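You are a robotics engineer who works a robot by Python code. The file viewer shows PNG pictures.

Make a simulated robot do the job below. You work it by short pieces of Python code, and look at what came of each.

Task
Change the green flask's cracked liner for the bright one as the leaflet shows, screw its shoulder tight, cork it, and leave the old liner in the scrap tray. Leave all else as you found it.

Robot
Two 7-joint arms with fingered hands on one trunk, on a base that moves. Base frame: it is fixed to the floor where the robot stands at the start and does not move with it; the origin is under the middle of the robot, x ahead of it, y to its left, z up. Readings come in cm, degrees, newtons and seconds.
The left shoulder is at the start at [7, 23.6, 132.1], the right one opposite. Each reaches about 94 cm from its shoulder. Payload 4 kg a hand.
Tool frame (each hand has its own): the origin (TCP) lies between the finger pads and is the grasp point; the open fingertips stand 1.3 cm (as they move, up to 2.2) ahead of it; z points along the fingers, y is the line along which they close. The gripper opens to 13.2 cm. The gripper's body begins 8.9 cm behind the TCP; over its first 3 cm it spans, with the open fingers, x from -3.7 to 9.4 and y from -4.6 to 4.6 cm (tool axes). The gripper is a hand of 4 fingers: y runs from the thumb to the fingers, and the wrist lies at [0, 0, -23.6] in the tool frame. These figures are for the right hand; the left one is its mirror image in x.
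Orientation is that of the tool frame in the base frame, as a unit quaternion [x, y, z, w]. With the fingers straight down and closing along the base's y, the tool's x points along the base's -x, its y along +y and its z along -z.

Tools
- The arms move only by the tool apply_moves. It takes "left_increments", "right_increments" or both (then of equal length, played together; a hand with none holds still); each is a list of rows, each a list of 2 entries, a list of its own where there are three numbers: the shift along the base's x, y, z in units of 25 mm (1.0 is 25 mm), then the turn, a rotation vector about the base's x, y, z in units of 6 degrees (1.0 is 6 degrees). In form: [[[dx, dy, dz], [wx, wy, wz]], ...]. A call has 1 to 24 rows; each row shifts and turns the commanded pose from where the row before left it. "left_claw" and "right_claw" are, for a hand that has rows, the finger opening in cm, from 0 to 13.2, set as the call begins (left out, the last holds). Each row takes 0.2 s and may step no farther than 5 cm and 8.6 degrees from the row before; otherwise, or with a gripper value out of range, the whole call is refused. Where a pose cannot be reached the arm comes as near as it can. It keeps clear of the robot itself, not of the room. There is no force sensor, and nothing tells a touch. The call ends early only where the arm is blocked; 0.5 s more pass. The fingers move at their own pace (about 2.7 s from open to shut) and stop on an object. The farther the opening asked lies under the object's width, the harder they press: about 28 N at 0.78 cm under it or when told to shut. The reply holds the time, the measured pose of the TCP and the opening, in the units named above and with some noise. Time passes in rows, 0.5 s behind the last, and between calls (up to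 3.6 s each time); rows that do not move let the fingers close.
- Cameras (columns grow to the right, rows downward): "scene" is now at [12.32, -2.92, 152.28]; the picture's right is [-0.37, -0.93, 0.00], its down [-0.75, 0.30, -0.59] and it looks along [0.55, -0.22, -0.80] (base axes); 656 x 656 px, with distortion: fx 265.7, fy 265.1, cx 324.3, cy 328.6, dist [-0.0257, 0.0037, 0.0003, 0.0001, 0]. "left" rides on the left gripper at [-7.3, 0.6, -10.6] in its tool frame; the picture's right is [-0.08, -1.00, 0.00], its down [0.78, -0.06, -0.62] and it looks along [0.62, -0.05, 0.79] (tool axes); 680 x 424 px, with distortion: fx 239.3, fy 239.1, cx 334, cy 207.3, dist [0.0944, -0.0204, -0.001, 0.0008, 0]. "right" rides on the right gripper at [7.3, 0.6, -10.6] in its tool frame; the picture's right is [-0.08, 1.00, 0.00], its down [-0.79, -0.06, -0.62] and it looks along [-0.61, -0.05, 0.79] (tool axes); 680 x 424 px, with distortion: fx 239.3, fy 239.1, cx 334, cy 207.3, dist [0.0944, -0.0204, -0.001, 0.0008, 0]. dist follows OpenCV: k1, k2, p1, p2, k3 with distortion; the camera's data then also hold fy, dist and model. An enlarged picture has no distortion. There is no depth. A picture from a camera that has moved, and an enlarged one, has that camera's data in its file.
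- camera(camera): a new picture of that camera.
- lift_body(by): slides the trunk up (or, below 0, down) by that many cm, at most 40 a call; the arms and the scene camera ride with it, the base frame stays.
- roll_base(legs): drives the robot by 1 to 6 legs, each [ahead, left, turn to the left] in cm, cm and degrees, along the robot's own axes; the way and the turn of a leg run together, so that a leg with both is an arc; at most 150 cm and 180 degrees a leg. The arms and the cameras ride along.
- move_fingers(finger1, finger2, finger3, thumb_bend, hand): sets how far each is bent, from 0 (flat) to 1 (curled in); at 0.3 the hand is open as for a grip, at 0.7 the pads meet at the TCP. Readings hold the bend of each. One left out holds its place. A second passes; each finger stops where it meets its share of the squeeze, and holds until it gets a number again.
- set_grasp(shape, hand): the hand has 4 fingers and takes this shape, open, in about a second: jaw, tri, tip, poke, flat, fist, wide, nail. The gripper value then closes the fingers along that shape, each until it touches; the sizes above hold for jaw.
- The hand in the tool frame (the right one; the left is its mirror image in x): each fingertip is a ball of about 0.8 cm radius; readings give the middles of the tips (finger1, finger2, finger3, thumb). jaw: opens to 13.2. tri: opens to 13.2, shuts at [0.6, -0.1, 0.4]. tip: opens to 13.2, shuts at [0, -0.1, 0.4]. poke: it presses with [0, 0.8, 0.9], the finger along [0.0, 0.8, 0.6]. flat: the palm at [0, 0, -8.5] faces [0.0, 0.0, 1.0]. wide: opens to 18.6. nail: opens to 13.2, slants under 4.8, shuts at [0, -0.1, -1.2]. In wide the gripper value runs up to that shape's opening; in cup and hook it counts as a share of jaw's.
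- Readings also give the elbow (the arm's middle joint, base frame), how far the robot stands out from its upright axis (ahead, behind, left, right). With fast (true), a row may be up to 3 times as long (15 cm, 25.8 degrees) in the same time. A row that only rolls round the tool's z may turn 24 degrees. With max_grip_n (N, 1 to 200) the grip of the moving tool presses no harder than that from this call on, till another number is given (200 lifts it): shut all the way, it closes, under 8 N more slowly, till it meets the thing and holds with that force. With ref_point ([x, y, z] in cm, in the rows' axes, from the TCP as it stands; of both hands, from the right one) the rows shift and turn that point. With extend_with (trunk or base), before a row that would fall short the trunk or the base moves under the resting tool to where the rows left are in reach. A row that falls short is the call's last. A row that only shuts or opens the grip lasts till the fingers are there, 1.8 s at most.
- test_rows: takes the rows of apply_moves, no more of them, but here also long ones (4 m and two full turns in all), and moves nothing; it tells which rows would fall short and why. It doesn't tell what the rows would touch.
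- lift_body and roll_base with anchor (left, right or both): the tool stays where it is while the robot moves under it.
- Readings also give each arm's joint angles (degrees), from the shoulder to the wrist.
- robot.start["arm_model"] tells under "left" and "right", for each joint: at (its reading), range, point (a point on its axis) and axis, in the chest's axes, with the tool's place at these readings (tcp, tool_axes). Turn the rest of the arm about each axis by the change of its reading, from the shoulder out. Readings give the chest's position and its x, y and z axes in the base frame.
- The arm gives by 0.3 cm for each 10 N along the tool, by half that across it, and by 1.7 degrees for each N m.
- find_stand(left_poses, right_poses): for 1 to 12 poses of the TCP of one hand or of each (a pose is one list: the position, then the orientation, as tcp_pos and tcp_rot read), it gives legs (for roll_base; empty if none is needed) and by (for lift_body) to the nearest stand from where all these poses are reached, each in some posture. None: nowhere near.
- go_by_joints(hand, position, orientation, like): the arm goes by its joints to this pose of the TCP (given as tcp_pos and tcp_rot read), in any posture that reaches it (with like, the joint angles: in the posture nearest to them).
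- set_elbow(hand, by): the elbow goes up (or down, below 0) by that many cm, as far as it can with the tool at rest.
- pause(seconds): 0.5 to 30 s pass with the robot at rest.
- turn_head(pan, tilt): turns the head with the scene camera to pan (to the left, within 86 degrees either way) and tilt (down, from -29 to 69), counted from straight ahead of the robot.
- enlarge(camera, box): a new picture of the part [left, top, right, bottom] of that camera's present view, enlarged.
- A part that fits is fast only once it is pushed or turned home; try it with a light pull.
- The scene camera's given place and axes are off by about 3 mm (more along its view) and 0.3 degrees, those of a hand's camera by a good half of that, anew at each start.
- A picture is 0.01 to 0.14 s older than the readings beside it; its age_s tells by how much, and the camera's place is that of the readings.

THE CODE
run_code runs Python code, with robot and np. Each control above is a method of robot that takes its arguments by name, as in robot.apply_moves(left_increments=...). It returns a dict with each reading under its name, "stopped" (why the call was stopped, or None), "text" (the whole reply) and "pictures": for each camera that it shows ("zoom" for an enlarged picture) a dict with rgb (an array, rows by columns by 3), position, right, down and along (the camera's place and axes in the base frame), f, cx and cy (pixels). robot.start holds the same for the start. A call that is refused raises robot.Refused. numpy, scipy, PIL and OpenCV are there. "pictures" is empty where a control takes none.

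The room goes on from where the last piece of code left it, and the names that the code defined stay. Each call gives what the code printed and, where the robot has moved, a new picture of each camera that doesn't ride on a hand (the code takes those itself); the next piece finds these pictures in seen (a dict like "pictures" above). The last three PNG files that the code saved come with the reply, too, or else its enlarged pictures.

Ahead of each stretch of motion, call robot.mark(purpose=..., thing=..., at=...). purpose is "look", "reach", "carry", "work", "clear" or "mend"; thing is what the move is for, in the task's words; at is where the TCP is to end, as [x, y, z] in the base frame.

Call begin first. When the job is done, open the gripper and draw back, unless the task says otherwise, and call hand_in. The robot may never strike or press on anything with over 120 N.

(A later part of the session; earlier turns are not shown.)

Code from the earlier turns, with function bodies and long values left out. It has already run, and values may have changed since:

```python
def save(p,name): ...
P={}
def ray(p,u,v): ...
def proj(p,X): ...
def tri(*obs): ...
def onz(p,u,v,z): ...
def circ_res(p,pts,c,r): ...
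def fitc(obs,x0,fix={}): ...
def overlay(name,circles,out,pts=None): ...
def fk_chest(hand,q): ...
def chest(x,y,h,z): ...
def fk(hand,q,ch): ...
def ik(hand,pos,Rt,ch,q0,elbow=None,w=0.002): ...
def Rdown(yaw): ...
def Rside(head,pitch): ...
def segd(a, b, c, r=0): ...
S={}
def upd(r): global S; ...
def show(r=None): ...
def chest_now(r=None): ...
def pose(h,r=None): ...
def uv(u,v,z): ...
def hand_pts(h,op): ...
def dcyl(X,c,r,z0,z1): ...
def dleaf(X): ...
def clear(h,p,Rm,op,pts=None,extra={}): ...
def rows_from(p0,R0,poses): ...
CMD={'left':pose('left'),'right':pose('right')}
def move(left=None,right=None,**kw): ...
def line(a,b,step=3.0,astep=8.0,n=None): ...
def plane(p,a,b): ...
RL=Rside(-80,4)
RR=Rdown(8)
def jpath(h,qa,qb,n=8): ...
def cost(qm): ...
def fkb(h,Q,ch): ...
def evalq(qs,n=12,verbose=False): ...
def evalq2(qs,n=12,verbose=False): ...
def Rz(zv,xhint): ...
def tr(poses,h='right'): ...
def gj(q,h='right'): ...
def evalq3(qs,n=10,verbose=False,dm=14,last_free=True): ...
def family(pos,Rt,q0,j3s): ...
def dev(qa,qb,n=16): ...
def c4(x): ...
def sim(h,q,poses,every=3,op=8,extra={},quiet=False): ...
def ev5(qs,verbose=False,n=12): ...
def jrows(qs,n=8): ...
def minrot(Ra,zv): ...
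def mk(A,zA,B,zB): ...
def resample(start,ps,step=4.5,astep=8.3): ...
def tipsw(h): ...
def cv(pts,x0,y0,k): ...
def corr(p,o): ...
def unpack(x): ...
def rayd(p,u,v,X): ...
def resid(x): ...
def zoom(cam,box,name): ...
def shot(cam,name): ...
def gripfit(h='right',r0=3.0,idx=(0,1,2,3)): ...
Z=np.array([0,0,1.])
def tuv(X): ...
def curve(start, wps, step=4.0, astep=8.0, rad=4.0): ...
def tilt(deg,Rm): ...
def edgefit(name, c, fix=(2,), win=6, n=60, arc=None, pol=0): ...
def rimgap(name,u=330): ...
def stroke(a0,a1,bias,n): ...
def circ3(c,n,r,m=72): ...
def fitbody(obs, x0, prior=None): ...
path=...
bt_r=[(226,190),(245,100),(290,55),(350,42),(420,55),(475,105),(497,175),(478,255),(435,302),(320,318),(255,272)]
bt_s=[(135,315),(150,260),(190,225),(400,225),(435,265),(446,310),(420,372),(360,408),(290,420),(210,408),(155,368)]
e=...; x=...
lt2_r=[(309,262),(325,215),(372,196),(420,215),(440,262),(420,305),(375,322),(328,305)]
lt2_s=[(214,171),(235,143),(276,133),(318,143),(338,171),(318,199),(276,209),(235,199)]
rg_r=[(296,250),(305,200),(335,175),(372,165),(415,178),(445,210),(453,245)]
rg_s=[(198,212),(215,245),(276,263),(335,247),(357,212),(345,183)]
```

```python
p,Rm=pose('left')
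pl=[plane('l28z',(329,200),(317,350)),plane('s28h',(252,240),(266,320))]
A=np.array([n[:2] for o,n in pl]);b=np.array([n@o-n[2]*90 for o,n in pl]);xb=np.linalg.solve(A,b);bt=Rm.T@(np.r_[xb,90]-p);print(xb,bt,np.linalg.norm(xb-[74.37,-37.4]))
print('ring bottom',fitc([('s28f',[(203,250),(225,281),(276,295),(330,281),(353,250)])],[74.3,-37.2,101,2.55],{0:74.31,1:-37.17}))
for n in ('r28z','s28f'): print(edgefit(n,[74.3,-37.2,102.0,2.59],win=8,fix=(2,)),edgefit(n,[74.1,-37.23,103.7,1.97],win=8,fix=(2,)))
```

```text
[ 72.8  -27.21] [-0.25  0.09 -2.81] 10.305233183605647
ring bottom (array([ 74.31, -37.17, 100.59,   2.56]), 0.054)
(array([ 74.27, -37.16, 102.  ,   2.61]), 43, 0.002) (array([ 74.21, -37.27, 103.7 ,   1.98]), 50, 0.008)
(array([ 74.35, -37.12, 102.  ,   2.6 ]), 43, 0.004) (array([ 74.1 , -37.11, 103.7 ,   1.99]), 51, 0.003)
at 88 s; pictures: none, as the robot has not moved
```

```python
print(onz('r28z',587,158,92.5), np.linalg.norm(onz('r28z',587,158,92.5)[:2]-[74.37,-37.4]))
robot.mark(purpose='mend',thing="green flask's handle (slid in the fingers)",at=(CMD['left'][0]-3.2*RL[:,2]).round(1).tolist())
aL=CMD['left']; pG2=aL[0]+RL@np.array([0,0.15,-3.2]); pG2[2]=aL[0][2]
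move(left=[aL]*4+line(aL,(pG2,RL),n=3),left_claw=3.6)
zoom('left',[250,60,420,300],'l29z'); zoom('scene',[250,295,310,355],'s29h'); zoom('right',[230,20,450,220],'r29z')
overlay('s29h',[],'o1.png',tipsw('left'))
print(edgefit('r29z',[74.3,-37.2,102.0,2.59],win=14,fix=(2,)),edgefit('r29z',[74.2,-37.23,103.7,1.97],win=14,fix=(2,)))
```

```text
[ 73.22 -26.59  92.5 ] 10.870998114248755
left err [-0.15  0.1   0.07] [-0.5 -0.1 -0.2]
t 92.3 stopped None
left [ 72.58 -26.84  89.59] z [0.17, -0.984, -0.061] y [0.985, 0.171, 0.0] open 3.49 q [39.9, 14.4, -46.4, 46.1, -51.4, 37.5, 97.8] el [41.14, 9.5, 107.3]
right [ 74.62 -38.49 108.14] z [0.0, 0.0, -1.0] y [-0.14, 0.99, 0.0] open 7.83 q [116.0, 18.5, -125.9, 74.2, -70.4, 30.8, 45.4] el [48.99, -52.92, 145.04]
base [10.87, -20.78, 0.1] chest [11.48, -20.81, 132.0]
(array([ 74.05, -37.23, 102.  ,   2.67]), 53, 0.039) (array([ 74.22, -37.28, 103.7 ,   1.99]), 50, 0.015)
at 92 s; pictures: scene, s29h.png, r29z.png, o1.png
```

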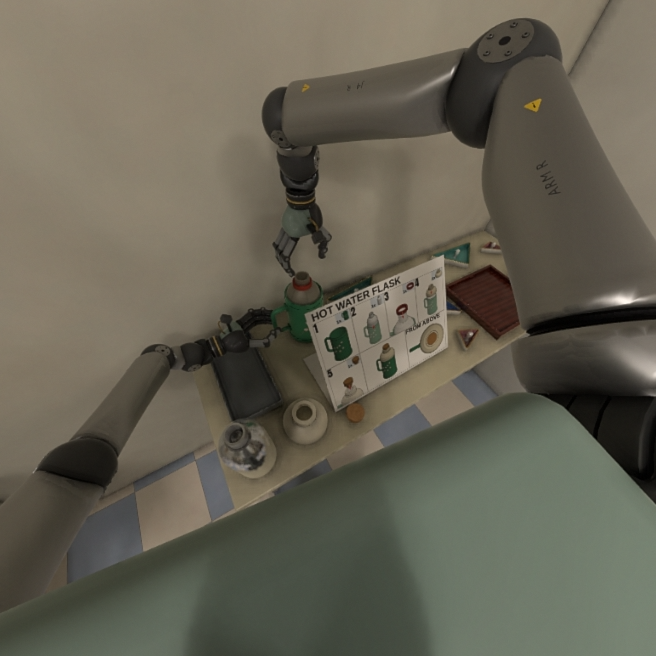

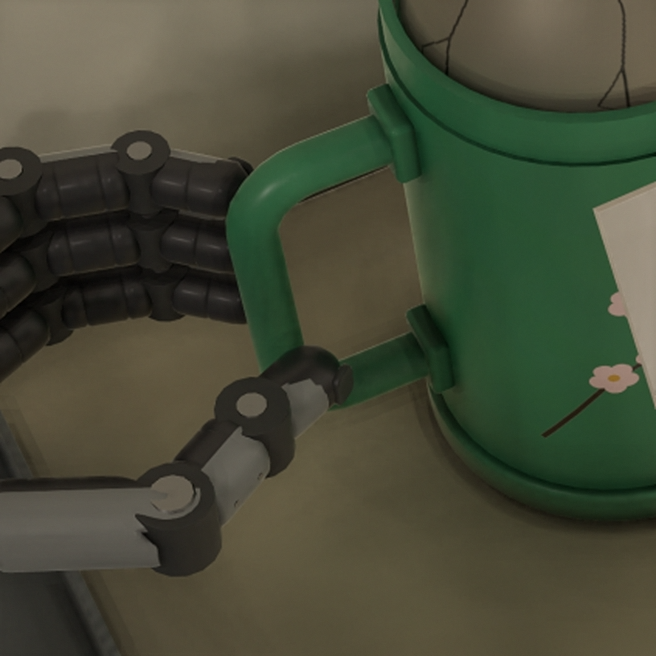

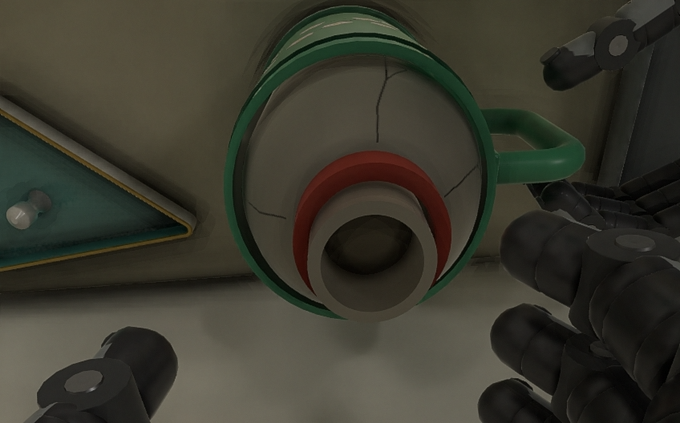

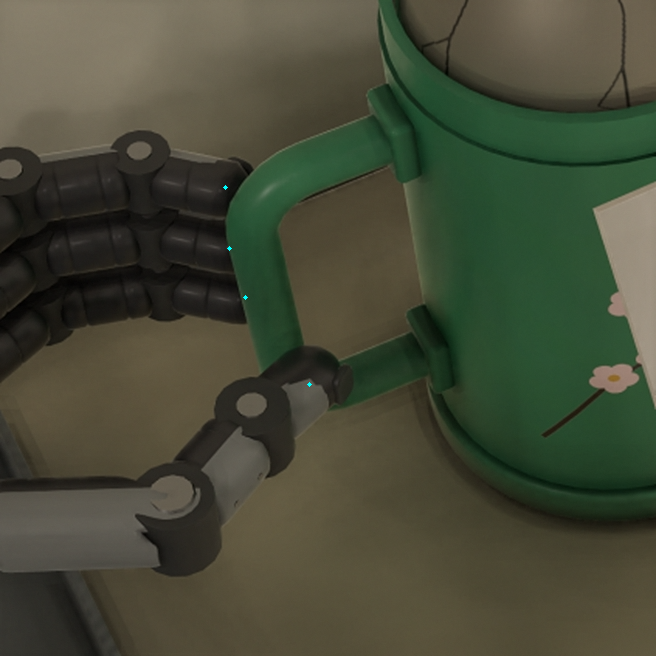

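```python
pr=np.array([74.15,-37.3,101.95])
robot.mark(purpose='reach',thing='red ring',at=pr.tolist())
a=CMD['right']
path=[(np.array([74.15,-37.3,z]),RR) for z in (106.6,104.8,103.2,102.3,101.95)]
move(left=[CMD['left']]*5,right=path,left_claw=0.0,right_claw=7.4,max_grip_n=10)
zoom('scene',[268,255,348,335],'s30f')
move(right=[CMD['right']],right_claw=0.0,max_grip_n=10)
cg=gripfit(r0=3.3); print(S['left_fingertips']); zoom('scene',[268,255,348,335],'s31f'); zoom('right',[230,70,450,270],'r31z')
```

```text
left err [-0.02  0.16  0.23] [-0.4 -0.  -0.1]
right err [0.15 0.07 0.12] [0. 0. 0.]
t 93.8 stopped None
left [ 72.71 -26.78  89.75] z [0.171, -0.983, -0.062] y [0.985, 0.171, -0.001] open 0.98 q [40.0, 14.4, -46.4, 46.0, -51.5, 37.5, 97.8] el [41.14, 9.5, 107.3]
right [ 74.3  -37.23 102.07] z [0.0, 0.0, -1.0] y [-0.14, 0.99, 0.0] open 7.3 q [109.7, 18.4, -125.0, 75.0, -66.7, 25.1, 48.3] el [50.51, -52.75, 141.62]
base [10.87, -20.78, 0.1] chest [11.48, -20.79, 132.0]
right err [0.17 0.08 0.15] [0. 0. 0.]
t 95.5 stopped None
left [ 72.73 -26.83  89.74] z [0.169, -0.984, -0.064] y [0.986, 0.169, -0.001] open 1.04 q [40.0, 14.4, -46.4, 46.0, -51.4, 37.5, 97.9] el [41.14, 9.5, 107.3]
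right [ 74.32 -37.22 102.1 ] z [0.0, 0.0, -1.0] y [-0.14, 0.99, 0.0] open 4.42 q [109.7, 18.4, -125.0, 75.0, -66.7, 25.2, 48.3] el [50.51, -52.75, 141.62]
base [10.87, -20.78, 0.1] chest [11.49, -20.8, 132.0]
tips [[2.3, 2.51, 0.53], [0.05, 3.17, 0.58], [-2.32, 2.37, 0.48], [0.01, -3.44, 0.46]] centre(tool) [ 0.06 -0.09  0.51] r 2.57 res [ 0.06 -0.11  0.06 -0.02] world [ 74.27 -37.32 101.59]
[[-2.32, 1.42, 0.52], [-0.03, 1.49, 0.51], [2.31, 1.38, 0.4], [0.05, -1.32, 0.34]]
at 95 s; pictures: scene, s30f.png, s31f.png, r31z.png
```

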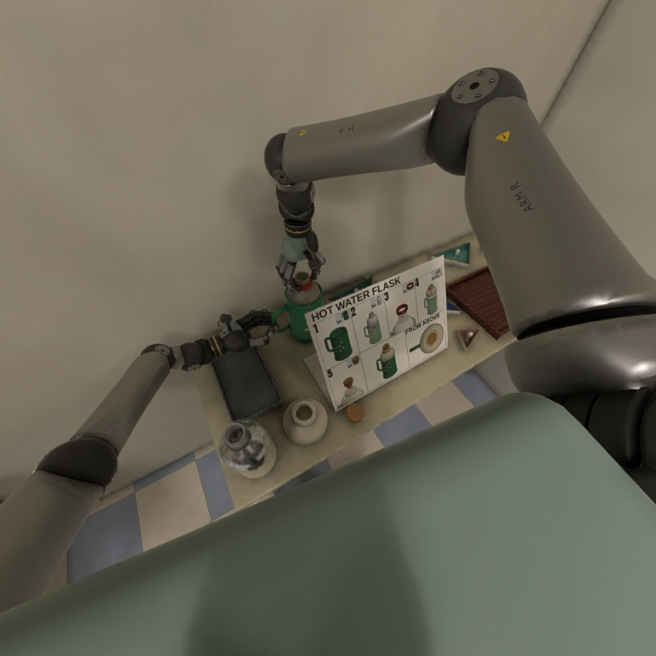

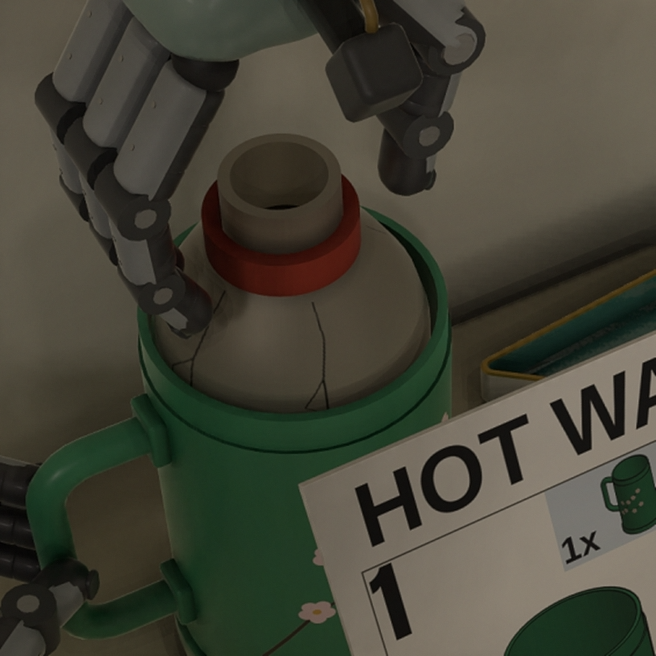

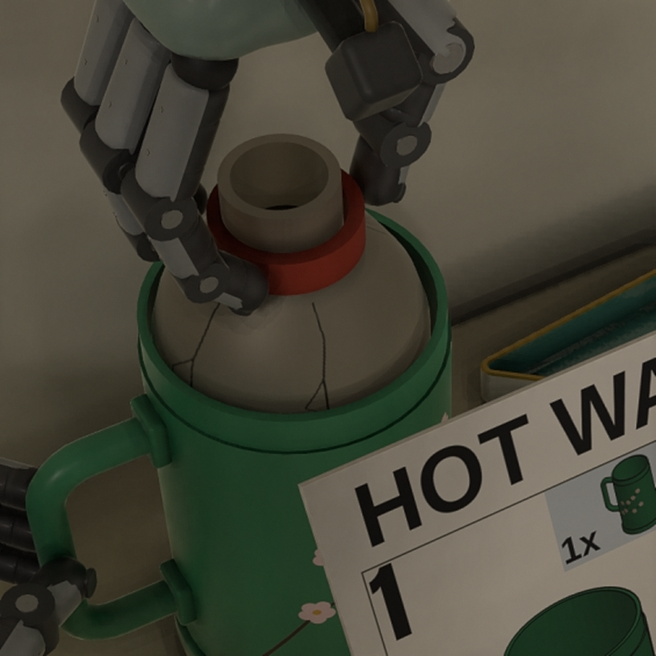

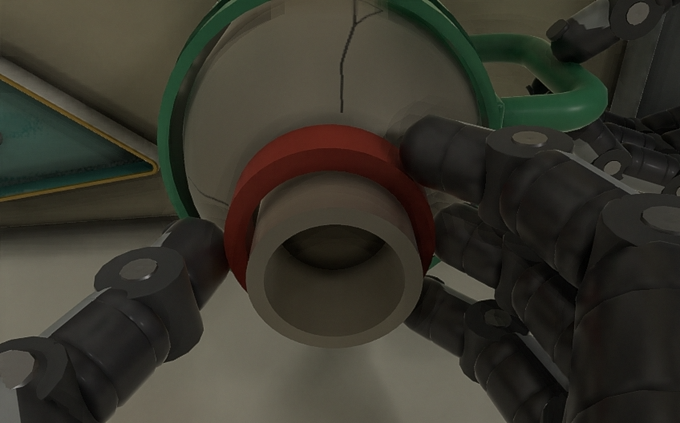

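```python
robot.mark(purpose='carry',thing='red ring',at=[45.2,-27.1,89.3])
move(right=[(pr+Z*dz,RR) for dz in (0.4,1.0,1.8,2.8,4.0)])
zoom('scene',[268,245,348,325],'s32f'); gripfit(r0=3.3)
```

```text
right err [0.04 0.06 0.06] [0. 0. 0.]
t 96.9 stopped None
left [ 72.72 -26.82  89.74] z [0.169, -0.984, -0.064] y [0.986, 0.169, -0.001] open 1.04 q [40.0, 14.4, -46.4, 45.9, -51.4, 37.5, 97.9] el [41.14, 9.5, 107.3]
right [ 74.19 -37.24 106.01] z [0.0, 0.0, -1.0] y [-0.14, 0.99, 0.0] open 3.99 q [113.4, 18.6, -123.8, 75.4, -70.1, 27.7, 47.4] el [49.51, -53.06, 144.01]
base [10.87, -20.78, 0.1] chest [11.47, -20.81, 131.99]
tips [[2.28, 2.22, 0.61], [-0.02, 3.11, 0.49], [-2.29, 1.85, 0.47], [-0.06, -3.42, 0.25]] centre(tool) [ 0.17 -0.18  0.46] r 2.43 res [-0.04  0.07 -0.04  0.01] world [ 74.04 -37.45 105.56]
at 97 s; pictures: scene, s32f.png
```

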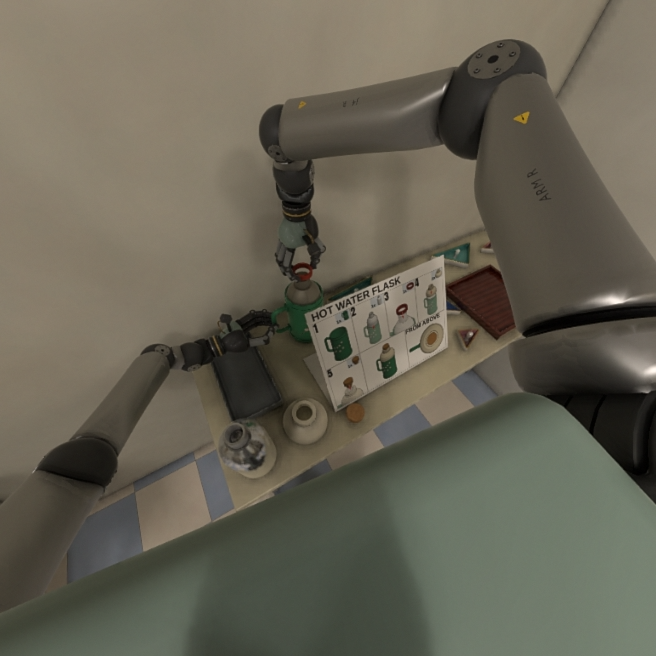

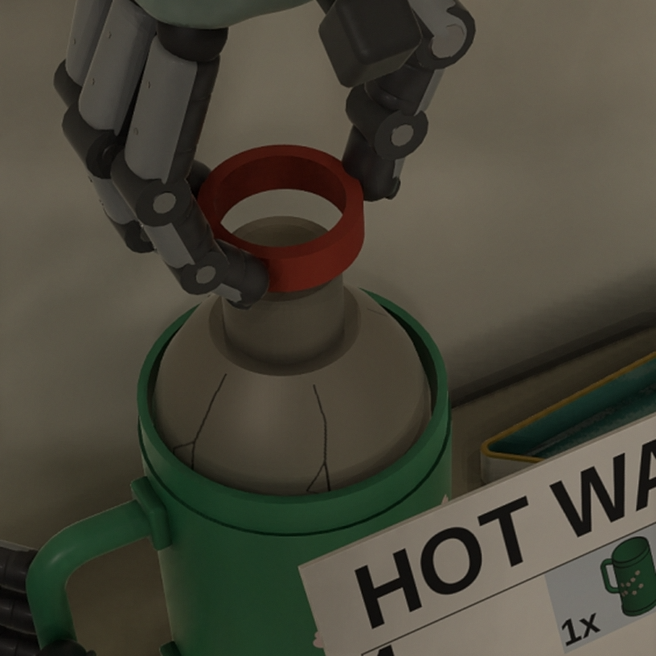

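```python
RG=np.array([45.2,-26.95,0])
path=curve(CMD['right'],[(np.array([72,-34,111.5]),RR),(uv(53,-33,111),RR),(RG+Z*100,RR),(RG+Z*91,RR)],step=4.0)
ch=chest_now(); print(len(path)); sim('right',S['right_joint angles'],path,op=5)
t=tr(path); print(t)
if 'every row' in t:
    move(right=path); zoom('right',[230,70,450,270],'r33z'); zoom('scene',[268,255,348,335],'s33f'); gripfit(r0=3.3)
    print('shoulder',edgefit('r33z',[45.16,-27.13,87.84,2.92],win=14,fix=(2,3),arc=(120,260)))
```

```text
12
0 [ 73. -35. 109.] [ 116.   18. -122.   77.  -72.   29.   49.] 0.0 [ 49. -52. 145.]
3 [ 64. -29. 111.] [ 119.   20. -113.   98.  -74.   26.   69.] 0.0 [ 48. -53. 147.]
6 [ 53. -26. 108.] [ 116.   20. -107.  118.  -72.   18.   89.] 0.0 [ 49. -53. 146.]
9 [ 46. -27.  99.] [ 107.   19. -112.  131.  -68.    2.  102.] 0.0 [ 51. -53. 141.]
11 [ 45. -27.  91.] [  98.   16. -119.  126.  -64.   -9.   98.] 0.0 [ 52. -51. 135.]
worst {'wall': 7.1, 'leaf': 3.9, 'flask': 1.2, 'liner': 4.5, 'table': 6.7} err 0.02
every row is in reach
right fingertips at the last pose, as now bent (base frame): [[42.7, -25.1, 90.5], [44.8, -23.9, 90.6], [47.3, -24.9, 90.6], [45.7, -30.3, 90.8]]
right err [-0.02 -0.    0.09] [-0.1  0.1  0. ]
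t 99.8 stopped None
left [ 72.72 -26.8   89.75] z [0.171, -0.983, -0.062] y [0.985, 0.171, -0.001] open 1.03 q [40.1, 14.3, -46.5, 45.8, -51.4, 37.6, 97.9] el [41.26, 9.36, 107.19]
right [ 45.18 -26.95  91.09] z [-0.002, -0.002, -1.0] y [-0.14, 0.99, -0.002] open 3.95 q [99.2, 15.4, -119.9, 126.6, -62.5, -8.7, 99.0] el [52.17, -50.68, 135.99]
base [10.88, -20.78, 0.1] chest [11.44, -20.77, 132.01]
tips [[2.36, 2.16, 0.44], [-0.02, 3.11, 0.49], [-2.29, 1.85, 0.47], [-0.05, -3.41, 0.37]] centre(tool) [ 0.18 -0.18  0.44] r 2.43 res [-0.04  0.06 -0.04  0.01] world [ 45.03 -27.15  90.65]
shoulder (array([ 44.82, -27.06,  87.84,   2.92]), 51, 0.045)
at 100 s; pictures: scene, r33z.png, s33f.png
```

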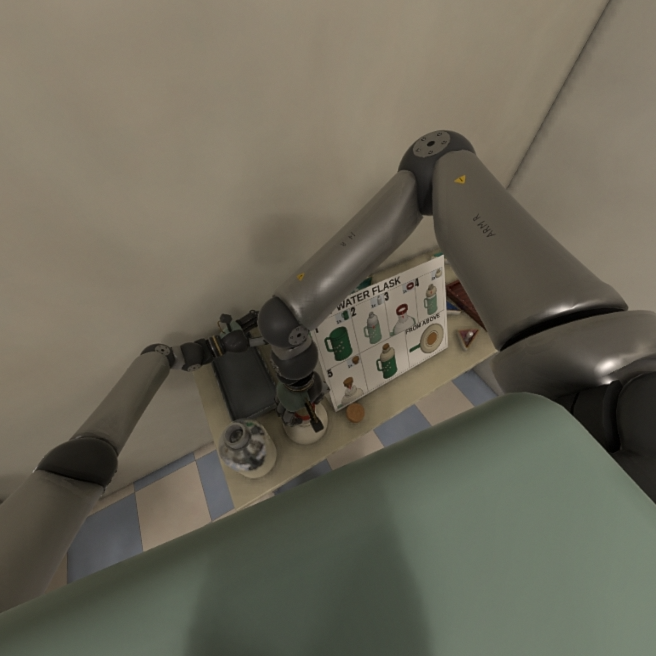

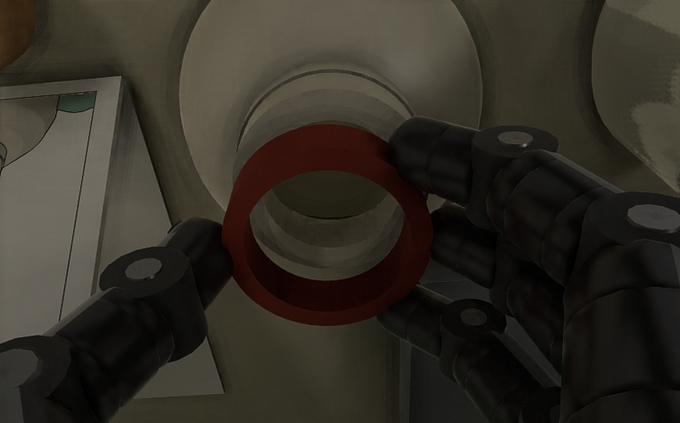

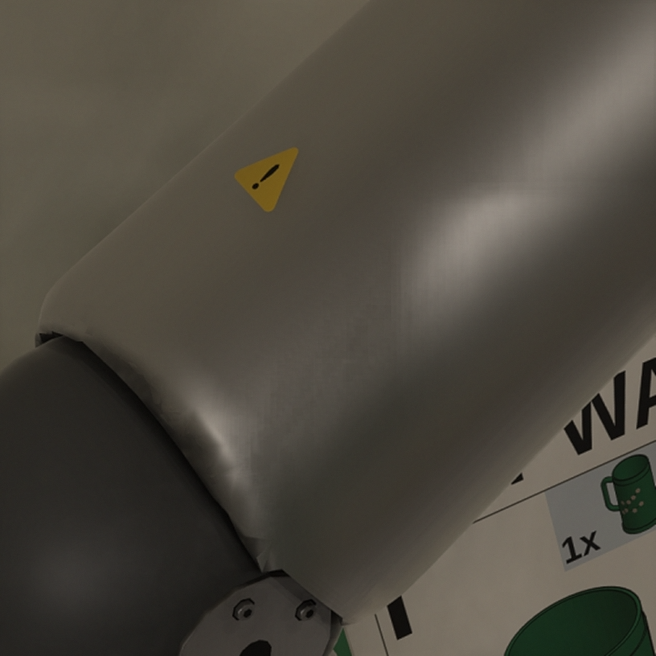

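```python
p_=dict(P['r33z']); p_['rgb']=np.clip(p_['rgb'].astype(float)*2.2,0,255).astype(np.uint8); P['r33b']=p_
cr=edgefit('r33b',[45.05,-27.1,91.0,2.6],win=10,fix=(3,),arc=(-80,110))[0]; print(cr)
cs=fitc([('r33b',[(238,150),(265,112),(325,89),(385,108),(413,135),(325,280),(280,265)])],[45.1,-27.1,87.84,2.92],{2:87.84,3:2.92}); print(cs)
overlay('r33b',[cr,cs[0]],'o1.png')
```

```text
[ 45.1  -27.23  91.18   2.6 ]
(array([ 45.43, -27.18,  87.84,   2.92]), 0.16)
at 100 s; pictures: o1.png
```

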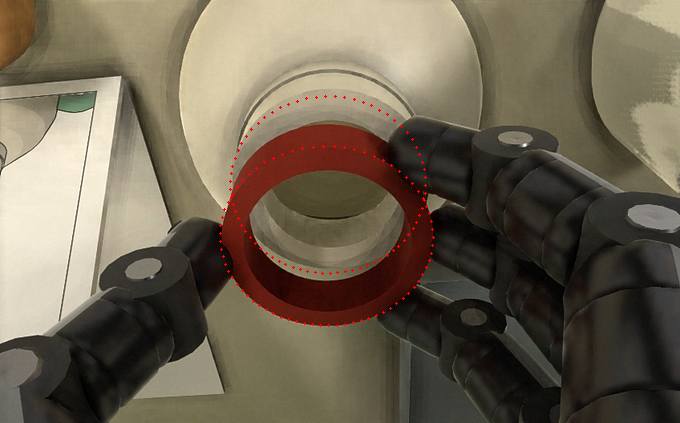

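```python
RG=np.array([45.3,-26.88,0])
move(right=[(RG+Z*z,RR) for z in (90.0,89.4,89.05)])
RGpose=CMD['right']
robot.mark(purpose='clear',thing='red ring',at=(RG+Z*93).round(1).tolist())
move(right=[CMD['right']],right_claw=7.0)
zoom('right',[230,70,450,270],'r34z')
path=line(CMD['right'],(RG+Z*92,RR),step=1.5)
path+=curve(path[-1],[(RG+Z*101,RR),(uv(53,-33,111.5),RR),(np.array([72.5,-35.5,111.5]),RR),(np.array([74.1,-37.35,106.5]),RR)],step=4.2,rad=3.5)
sim('right',S['right_joint angles'],path,op=7,quiet=True)
robot.mark(purpose='reach',thing='cracked liner',at=[74.1,-37.3,102.8])
move(right=path,right_claw=6.8)
zoom('right',[230,30,450,230],'r35z'); zoom('scene',[275,390,335,450],'s35r'); zoom('scene',[268,255,348,335],'s35f')
print(edgefit('r35z',[74.2,-37.3,103.7,1.98],win=14,fix=(3,)),edgefit('s35f',[74.1,-37.25,103.7,1.98],win=10,fix=(2,)))
```

```text
right err [-0.04 -0.11  0.28] [-0.   0.1 -0.1]
t 100.7 stopped None
left [ 72.72 -26.8   89.75] z [0.171, -0.983, -0.062] y [0.985, 0.171, -0.001] open 1.03 q [40.1, 14.3, -46.5, 45.7, -51.4, 37.6, 97.9] el [41.26, 9.36, 107.19]
right [ 45.26 -26.99  89.33] z [-0.002, -0.0, -1.0] y [-0.138, 0.99, 0.0] open 3.96 q [96.7, 14.8, -121.2, 124.5, -61.6, -10.7, 97.4] el [52.36, -50.71, 134.38]
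base [10.87, -20.78, 0.1] chest [11.36, -20.75, 131.99]
right err [-0.07 -0.1   0.3 ] [0. 0. 0.]
t 102.3 stopped None
left [ 72.72 -26.8   89.75] z [0.171, -0.983, -0.062] y [0.985, 0.171, -0.001] open 1.03 q [40.1, 14.3, -46.5, 45.7, -51.4, 37.6, 97.9] el [41.47, 9.29, 107.26]
right [ 45.23 -26.98  89.35] z [0.0, 0.0, -1.0] y [-0.14, 0.99, 0.0] open 7.23 q [96.8, 14.8, -121.2, 124.5, -61.6, -10.7, 97.5] el [52.19, -50.35, 134.51]
base [10.87, -20.78, 0.1] chest [11.36, -20.75, 131.99]
worst {'wall': 6.0, 'leaf': 3.6, 'flask': -1.2, 'liner': 4.2, 'table': 6.2} err 0.02
right err [ 0.1   0.03 -0.06] [-0.   0.2  0. ]
t 105.6 stopped None
left [ 72.74 -26.79  89.75] z [0.17, -0.983, -0.063] y [0.985, 0.171, -0.002] open 0.97 q [40.1, 14.3, -46.6, 45.7, -51.5, 37.7, 97.7] el [41.43, 9.27, 107.38]
right [ 74.2  -37.32 106.44] z [-0.004, -0.0, -1.0] y [-0.14, 0.99, 0.0] open 6.83 q [115.7, 17.5, -127.8, 76.4, -66.6, 30.4, 49.3] el [49.49, -52.35, 145.21]
base [10.88, -20.78, 0.1] chest [11.45, -20.82, 132.11]
(array([ 74.01, -37.24, 103.64,   1.98]), 51, 0.002) (array([ 74.01, -37.16, 103.7 ,   1.99]), 50, 0.003)
at 106 s; pictures: scene, r35z.png, s35r.png, s35f.png
```

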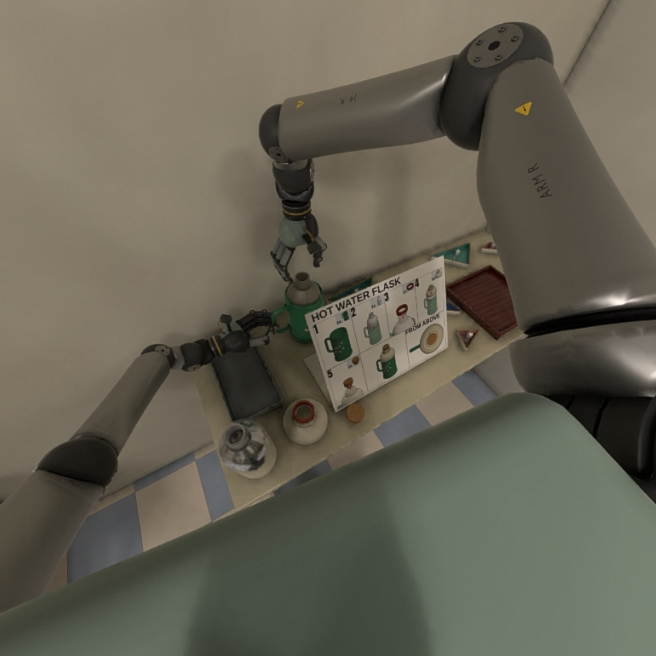

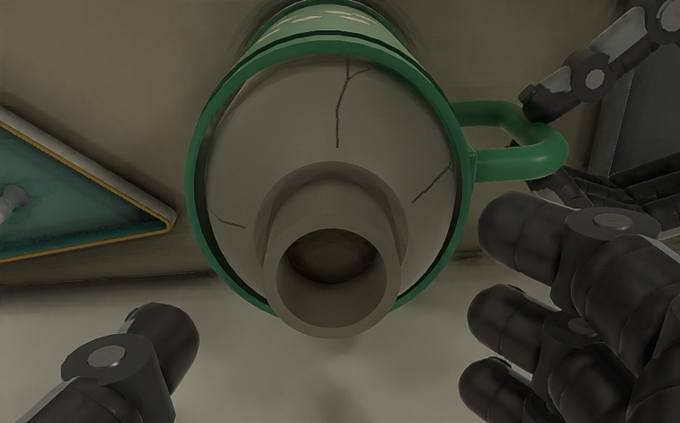

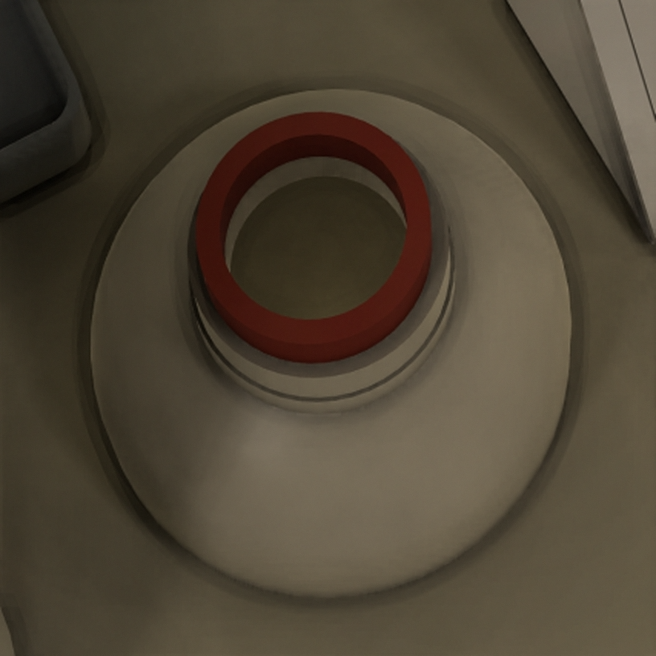

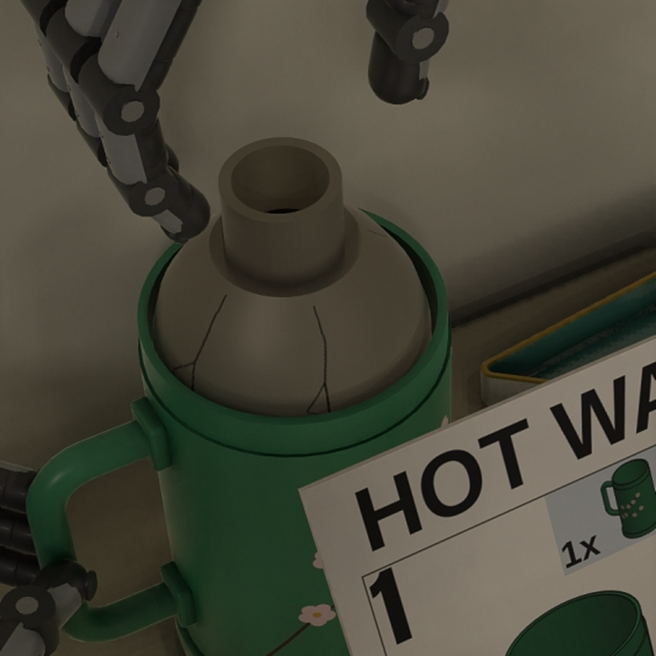

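```python
bo=edgefit('r35z',[74.3,-37.45,97.5,5.42],win=8,fix=(2,3),pol=0); bs=edgefit('s35f',[74.3,-37.45,97.5,5.42],win=6,fix=(2,3)); print(bo,bs)
overlay('r35z',[bo[0],np.r_[bo[0][:3],5.05]],'o1.png'); overlay('s35f',[bs[0],np.r_[bs[0][:3],5.05]],'o2.png')
pl_=np.array([73.92,-37.3,102.6])
move(right=[(pl_+Z*dz,RR) for dz in (2.2,0.8,0)])
robot.mark(purpose='carry',thing='cracked liner',at=uv(55.3,-22.8,101.5).round(1).tolist())
move(right=[CMD['right']],right_claw=0.0,max_grip_n=15)
gripfit(r0=2.8); zoom('right',[230,70,450,270],'r36z')
```

```text
(array([ 74.08, -37.26,  97.5 ,   5.42]), 51, 0.029) (array([ 74.38, -37.35,  97.5 ,   5.42]), 38, 0.029)
right err [ 0.12  0.01 -0.01] [0. 0. 0.]
t 106.7 stopped None
left [ 72.72 -26.8   89.74] z [0.17, -0.983, -0.063] y [0.985, 0.171, -0.002] open 0.97 q [40.2, 14.3, -46.6, 45.5, -51.4, 37.8, 97.7] el [41.43, 9.27, 107.38]
right [ 74.04 -37.29 102.59] z [0.0, 0.0, -1.0] y [-0.14, 0.99, 0.0] open 6.83 q [111.8, 18.1, -127.7, 77.0, -64.3, 26.7, 50.4] el [50.08, -52.64, 143.09]
base [10.87, -20.78, 0.1] chest [11.4, -20.81, 132.1]
right err [0.1  0.04 0.06] [0. 0. 0.]
t 108.6 stopped None
left [ 72.72 -26.8   89.74] z [0.17, -0.983, -0.063] y [0.985, 0.171, -0.002] open 0.97 q [40.2, 14.3, -46.7, 45.5, -51.4, 37.8, 97.7] el [41.43, 9.27, 107.38]
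right [ 74.02 -37.26 102.66] z [0.0, 0.0, -1.0] y [-0.14, 0.99, 0.0] open 3.03 q [111.8, 18.1, -127.6, 77.1, -64.3, 26.6, 50.5] el [50.08, -52.64, 143.09]
base [10.87, -20.78, 0.1] chest [11.4, -20.81, 132.1]
tips [[2.26, 1.59, 0.56], [0.08, 2.66, 0.55], [-2.32, 1.54, 0.64], [-0.01, -2.92, 0.36]] centre(tool) [-0.01 -0.11  0.53] r 2.02 res [ 0.03 -0.04  0.02 -0.01] world [ 74.05 -37.37 102.13]
at 109 s; pictures: scene, o1.png, o2.png, r36z.png
```

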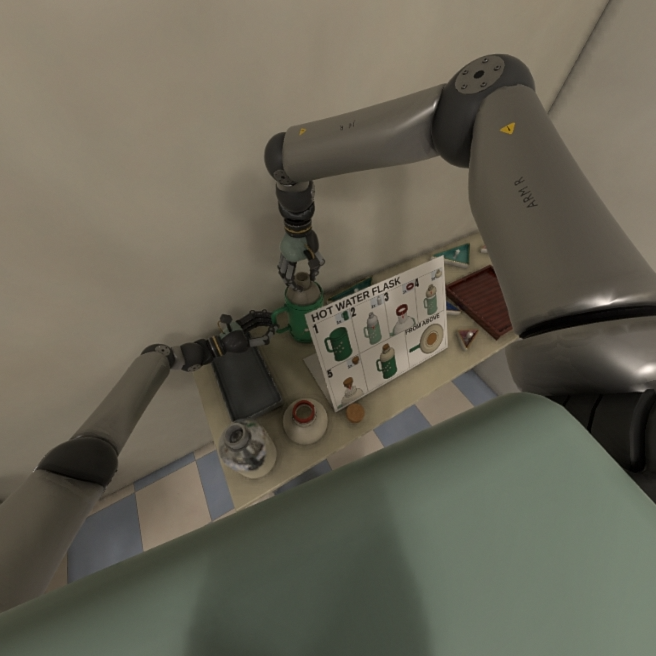

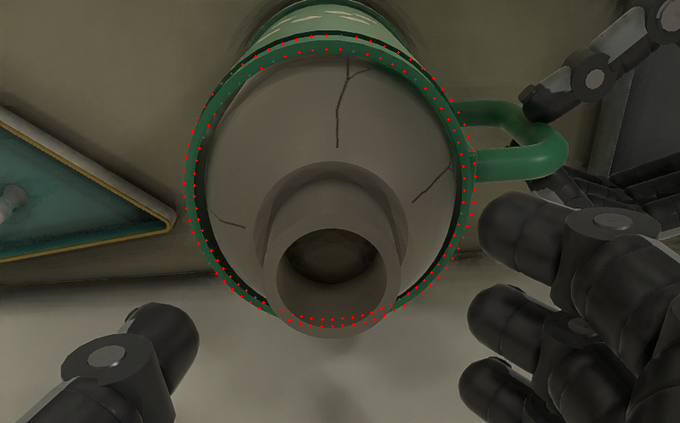

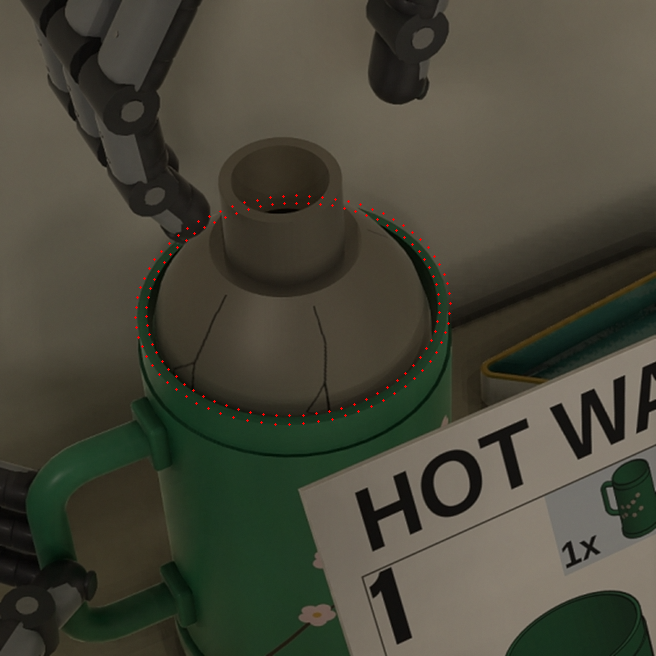

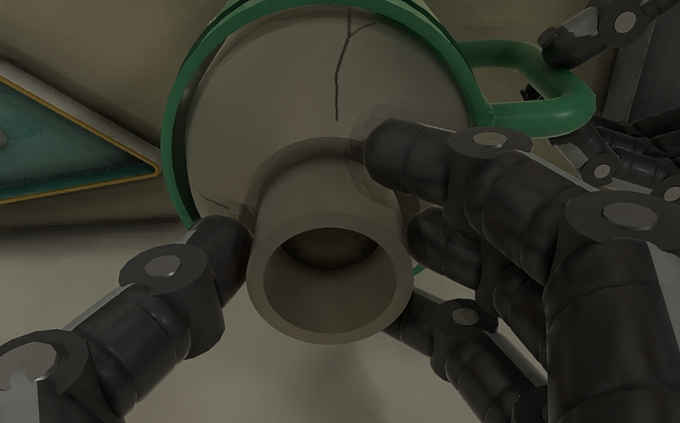

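```python
path=[(pl_+np.array([min(0.2,dz*0.1),0,dz]),RR) for dz in (0.5,1.5,3,5,7.5,10,12.5,15,17,19)]
print(tr(path).split('\n')[0])
move(right=path)
gripfit(r0=2.8); zoom('scene',[235,205,375,345],'s37f'); shot('left','l37'); shot('right','r37')
```

```text
every row is in reach
right err [0.   0.02 0.04] [0. 0. 0.]
t 111.8 stopped None
left [ 72.71 -26.8   89.75] z [0.169, -0.984, -0.064] y [0.986, 0.169, -0.001] open 0.97 q [40.1, 14.3, -46.5, 45.7, -51.5, 37.6, 97.8] el [41.45, 9.13, 107.36]
right [ 74.12 -37.28 121.64] z [0.0, 0.0, -1.0] y [-0.14, 0.99, 0.0] open 0.0 q [130.1, 11.3, -132.2, 67.9, -76.7, 47.9, 39.5] el [45.41, -48.97, 152.45]
base [10.87, -20.78, 0.1] chest [11.39, -20.81, 132.06]
tips [[2.32, -0.34, 0.24], [-0.03, 0.89, 0.55], [-2.35, -0.37, 0.24], [0.03, -0.26, 0.06]] centre(tool) [-0.01 -4.09  0.27] r 3.6 res [ 0.01  0.57 -0.01 -0.58] world [ 74.7  -41.33 121.37]
at 112 s; pictures: scene, s37f.png, l37.png, r37.png
```

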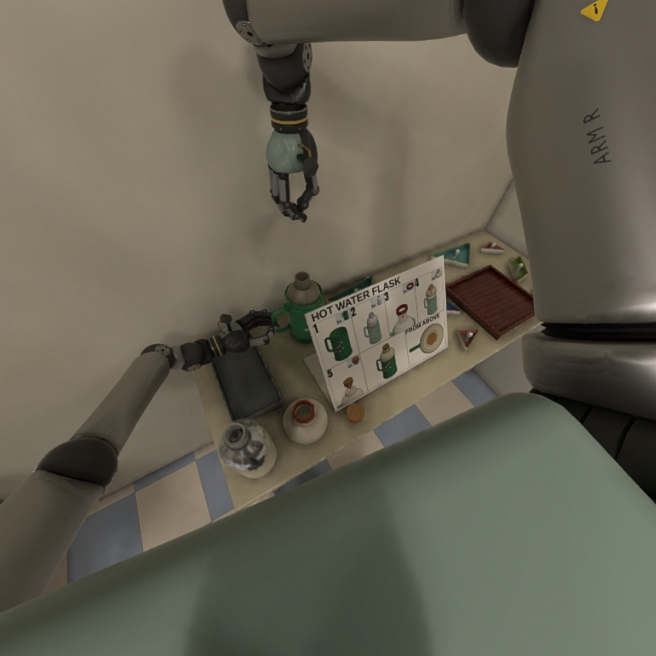

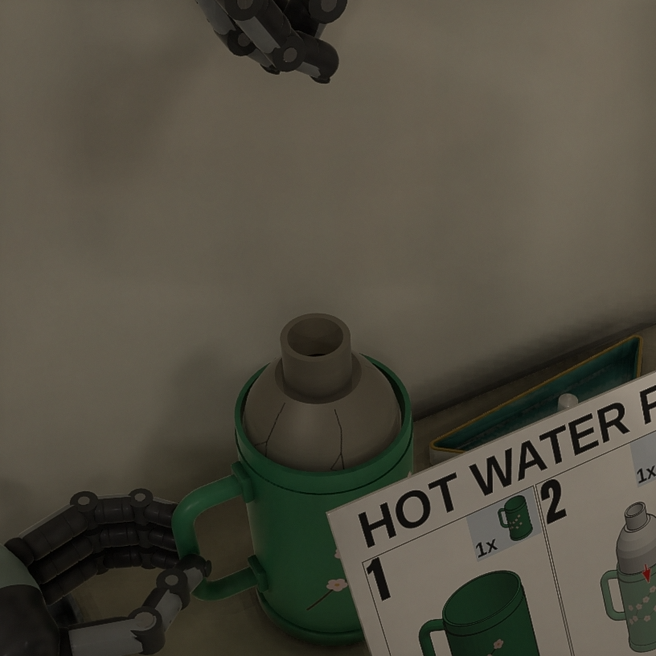

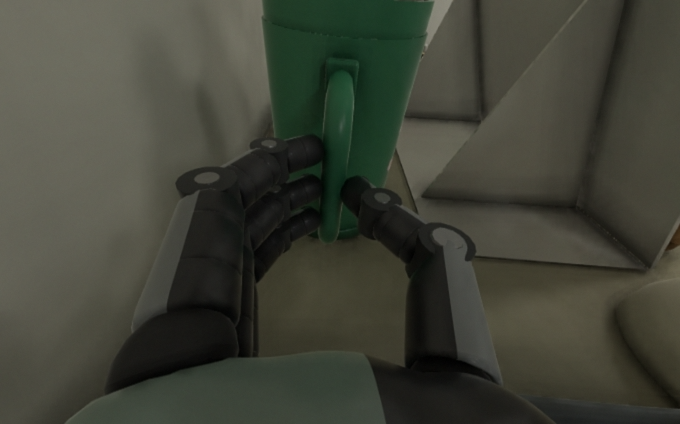

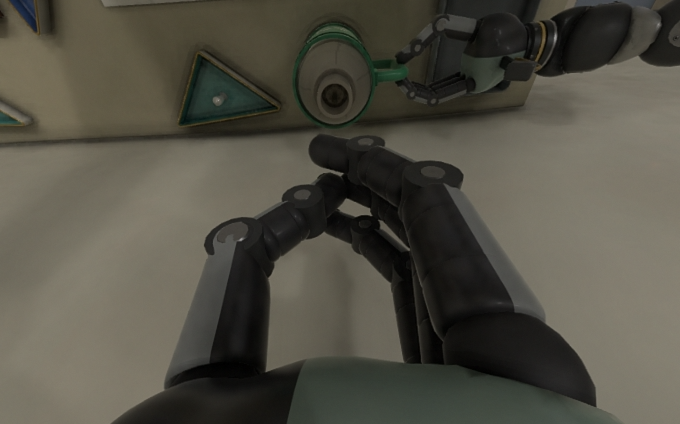

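```python
zoom('scene',[268,255,348,335],'s37g'); print(S['left_fingertips'])
print(edgefit('s37g',[74.05,-37.2,103.7,1.98],win=10,fix=(2,)),edgefit('s37g',[74.3,-37.45,97.5,5.42],win=6,fix=(2,3)))
robot.mark(purpose='mend',thing='cracked liner (slipped)',at=[74,-37.3,102.2])
pl_=np.array([73.92,-37.25,102.2])
path=[(pl_+Z*dz,RR) for dz in (18,16,14,12,10,8,6.3,4.8)]
move(right=path,right_claw=6.6,max_grip_n=200)
zoom('right',[230,30,450,230],'r38z'); print(edgefit('r38z',[74.05,-37.25,103.7,1.98],win=14,fix=(3,)))
```

```text
[[-2.32, 1.42, 0.52], [-0.03, 1.49, 0.51], [2.31, 1.38, 0.4], [-0.03, -1.32, 0.45]]
(array([ 74.02, -37.15, 103.7 ,   1.98]), 56, 0.005) (array([ 74.32, -37.4 ,  97.5 ,   5.42]), 35, 0.036)
right err [-0.02  0.2   0.06] [0. 0. 0.]
t 114.3 stopped None
left [ 72.73 -26.81  89.75] z [0.169, -0.984, -0.064] y [0.986, 0.169, -0.001] open 0.97 q [40.1, 14.3, -46.5, 45.8, -51.5, 37.6, 97.8] el [41.58, 9.43, 107.34]
right [ 73.9  -37.05 107.06] z [0.0, 0.0, -1.0] y [-0.14, 0.99, 0.0] open 6.58 q [116.3, 17.7, -127.3, 77.0, -67.2, 30.5, 49.5] el [49.18, -52.33, 145.42]
base [10.88, -20.78, 0.1] chest [11.41, -20.83, 132.05]
(array([ 74.13, -37.22, 103.56,   1.98]), 49, 0.004)
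at 114 s; pictures: scene, s37g.png, r38z.png
```

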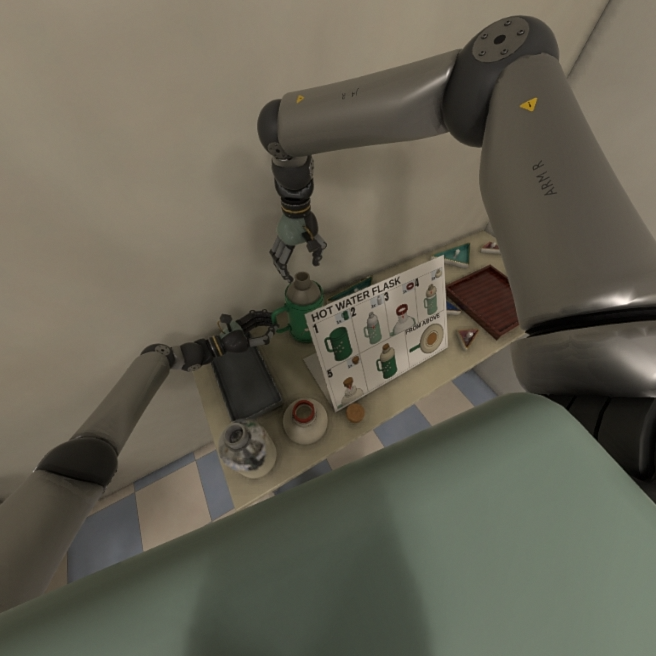

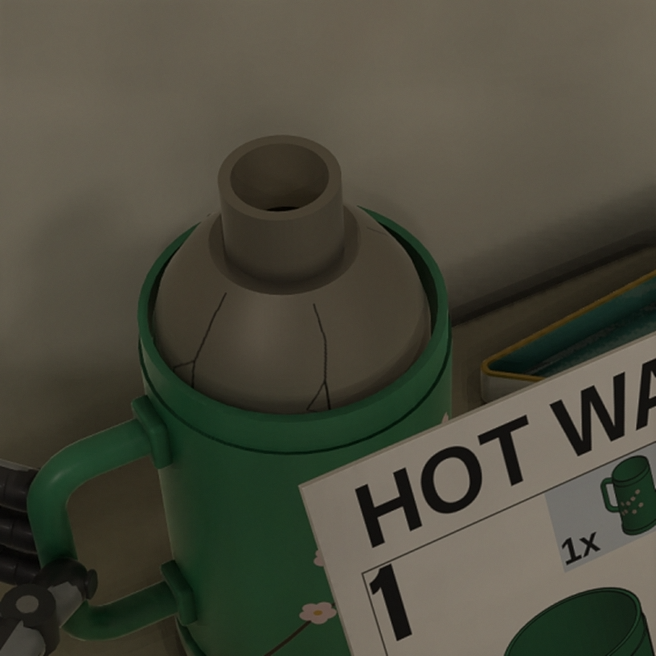

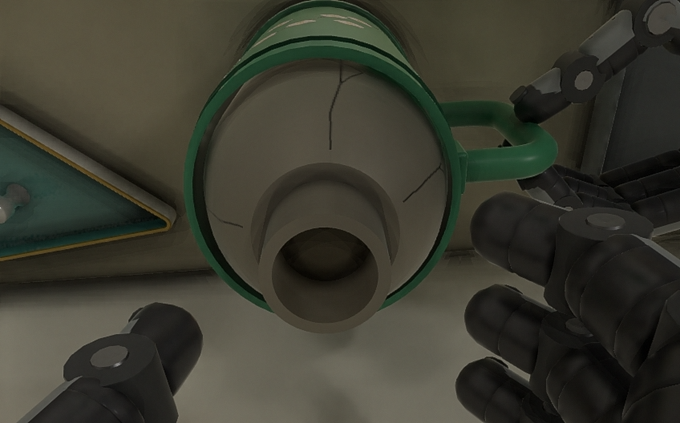

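```python
pl_=np.array([73.98,-37.3,102.2])
move(right=[(pl_+Z*dz,RR) for dz in (2.8,1.0,0)])
move(right=[CMD['right']]*5,right_claw=0.0,max_grip_n=200)
gripfit(r0=2.8)
robot.mark(purpose='carry',thing='cracked liner',at=uv(55.3,-22.8,101.0).round(1).tolist())
move(right=[(pl_+Z*dz,RR) for dz in (0.2,0.5,0.9,1.5)])
gripfit(r0=2.8); zoom('scene',[268,255,348,335],'s39f'); zoom('right',[230,70,450,270],'r39z')
```

```text
right err [0.03 0.03 0.09] [-0.   0.1  0. ]
t 115.3 stopped None
left [ 72.72 -26.82  89.74] z [0.169, -0.984, -0.064] y [0.986, 0.169, -0.001] open 1.02 q [40.1, 14.3, -46.5, 45.8, -51.5, 37.6, 97.8] el [41.58, 9.43, 107.34]
right [ 74.01 -37.27 102.29] z [-0.002, -0.0, -1.0] y [-0.14, 0.99, 0.0] open 6.58 q [111.3, 18.0, -127.5, 76.6, -64.3, 26.5, 50.2] el [50.16, -52.82, 142.88]
base [10.87, -20.78, 0.1] chest [11.41, -20.84, 132.05]
right err [0.04 0.01 0.08] [-0.   0.1  0. ]
t 118.0 stopped None
left [ 72.72 -26.81  89.75] z [0.168, -0.984, -0.065] y [0.986, 0.169, -0.001] open 0.97 q [40.1, 14.3, -46.5, 45.8, -51.5, 37.5, 97.8] el [41.58, 9.43, 107.34]
right [ 74.02 -37.29 102.28] z [-0.002, -0.0, -1.0] y [-0.14, 0.99, 0.0] open 2.84 q [111.3, 18.0, -127.5, 76.5, -64.3, 26.5, 50.1] el [50.16, -52.82, 142.88]
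base [10.87, -20.78, 0.1] chest [11.41, -20.82, 132.05]
tips [[2.33, 0.69, 0.39], [0.04, 2.54, 0.44], [-2.21, 1.36, 0.5], [0.02, -2.72, 0.34]] centre(tool) [-0.11 -0.11  0.42] r 1.8 res [-0.03  0.05 -0.04  0.02] world [ 74.14 -37.38 101.86]
right err [-0.06  0.08  0.01] [0.1 0.  0. ]
t 119.3 stopped None
left [ 72.74 -26.82  89.74] z [0.168, -0.984, -0.065] y [0.986, 0.169, -0.001] open 0.97 q [40.0, 14.3, -46.4, 45.9, -51.5, 37.5, 97.9] el [41.44, 9.45, 107.51]
right [ 73.92 -37.22 103.71] z [-0.0, 0.002, -1.0] y [-0.14, 0.99, 0.002] open 2.5 q [112.8, 18.4, -126.9, 77.2, -65.6, 27.3, 49.9] el [49.75, -52.54, 143.58]
base [10.88, -20.78, 0.1] chest [11.44, -20.84, 132.05]
tips [[2.39, 0.26, 0.33], [0.04, 2.54, 0.44], [-2.21, 1.36, 0.5], [0.0, -2.56, 0.36]] centre(tool) [-0.11 -0.02  0.41] r 1.73 res [-0.02  0.03 -0.02  0.01] world [ 74.03 -37.22 103.3 ]
at 119 s; pictures: scene, s39f.png, r39z.png
```

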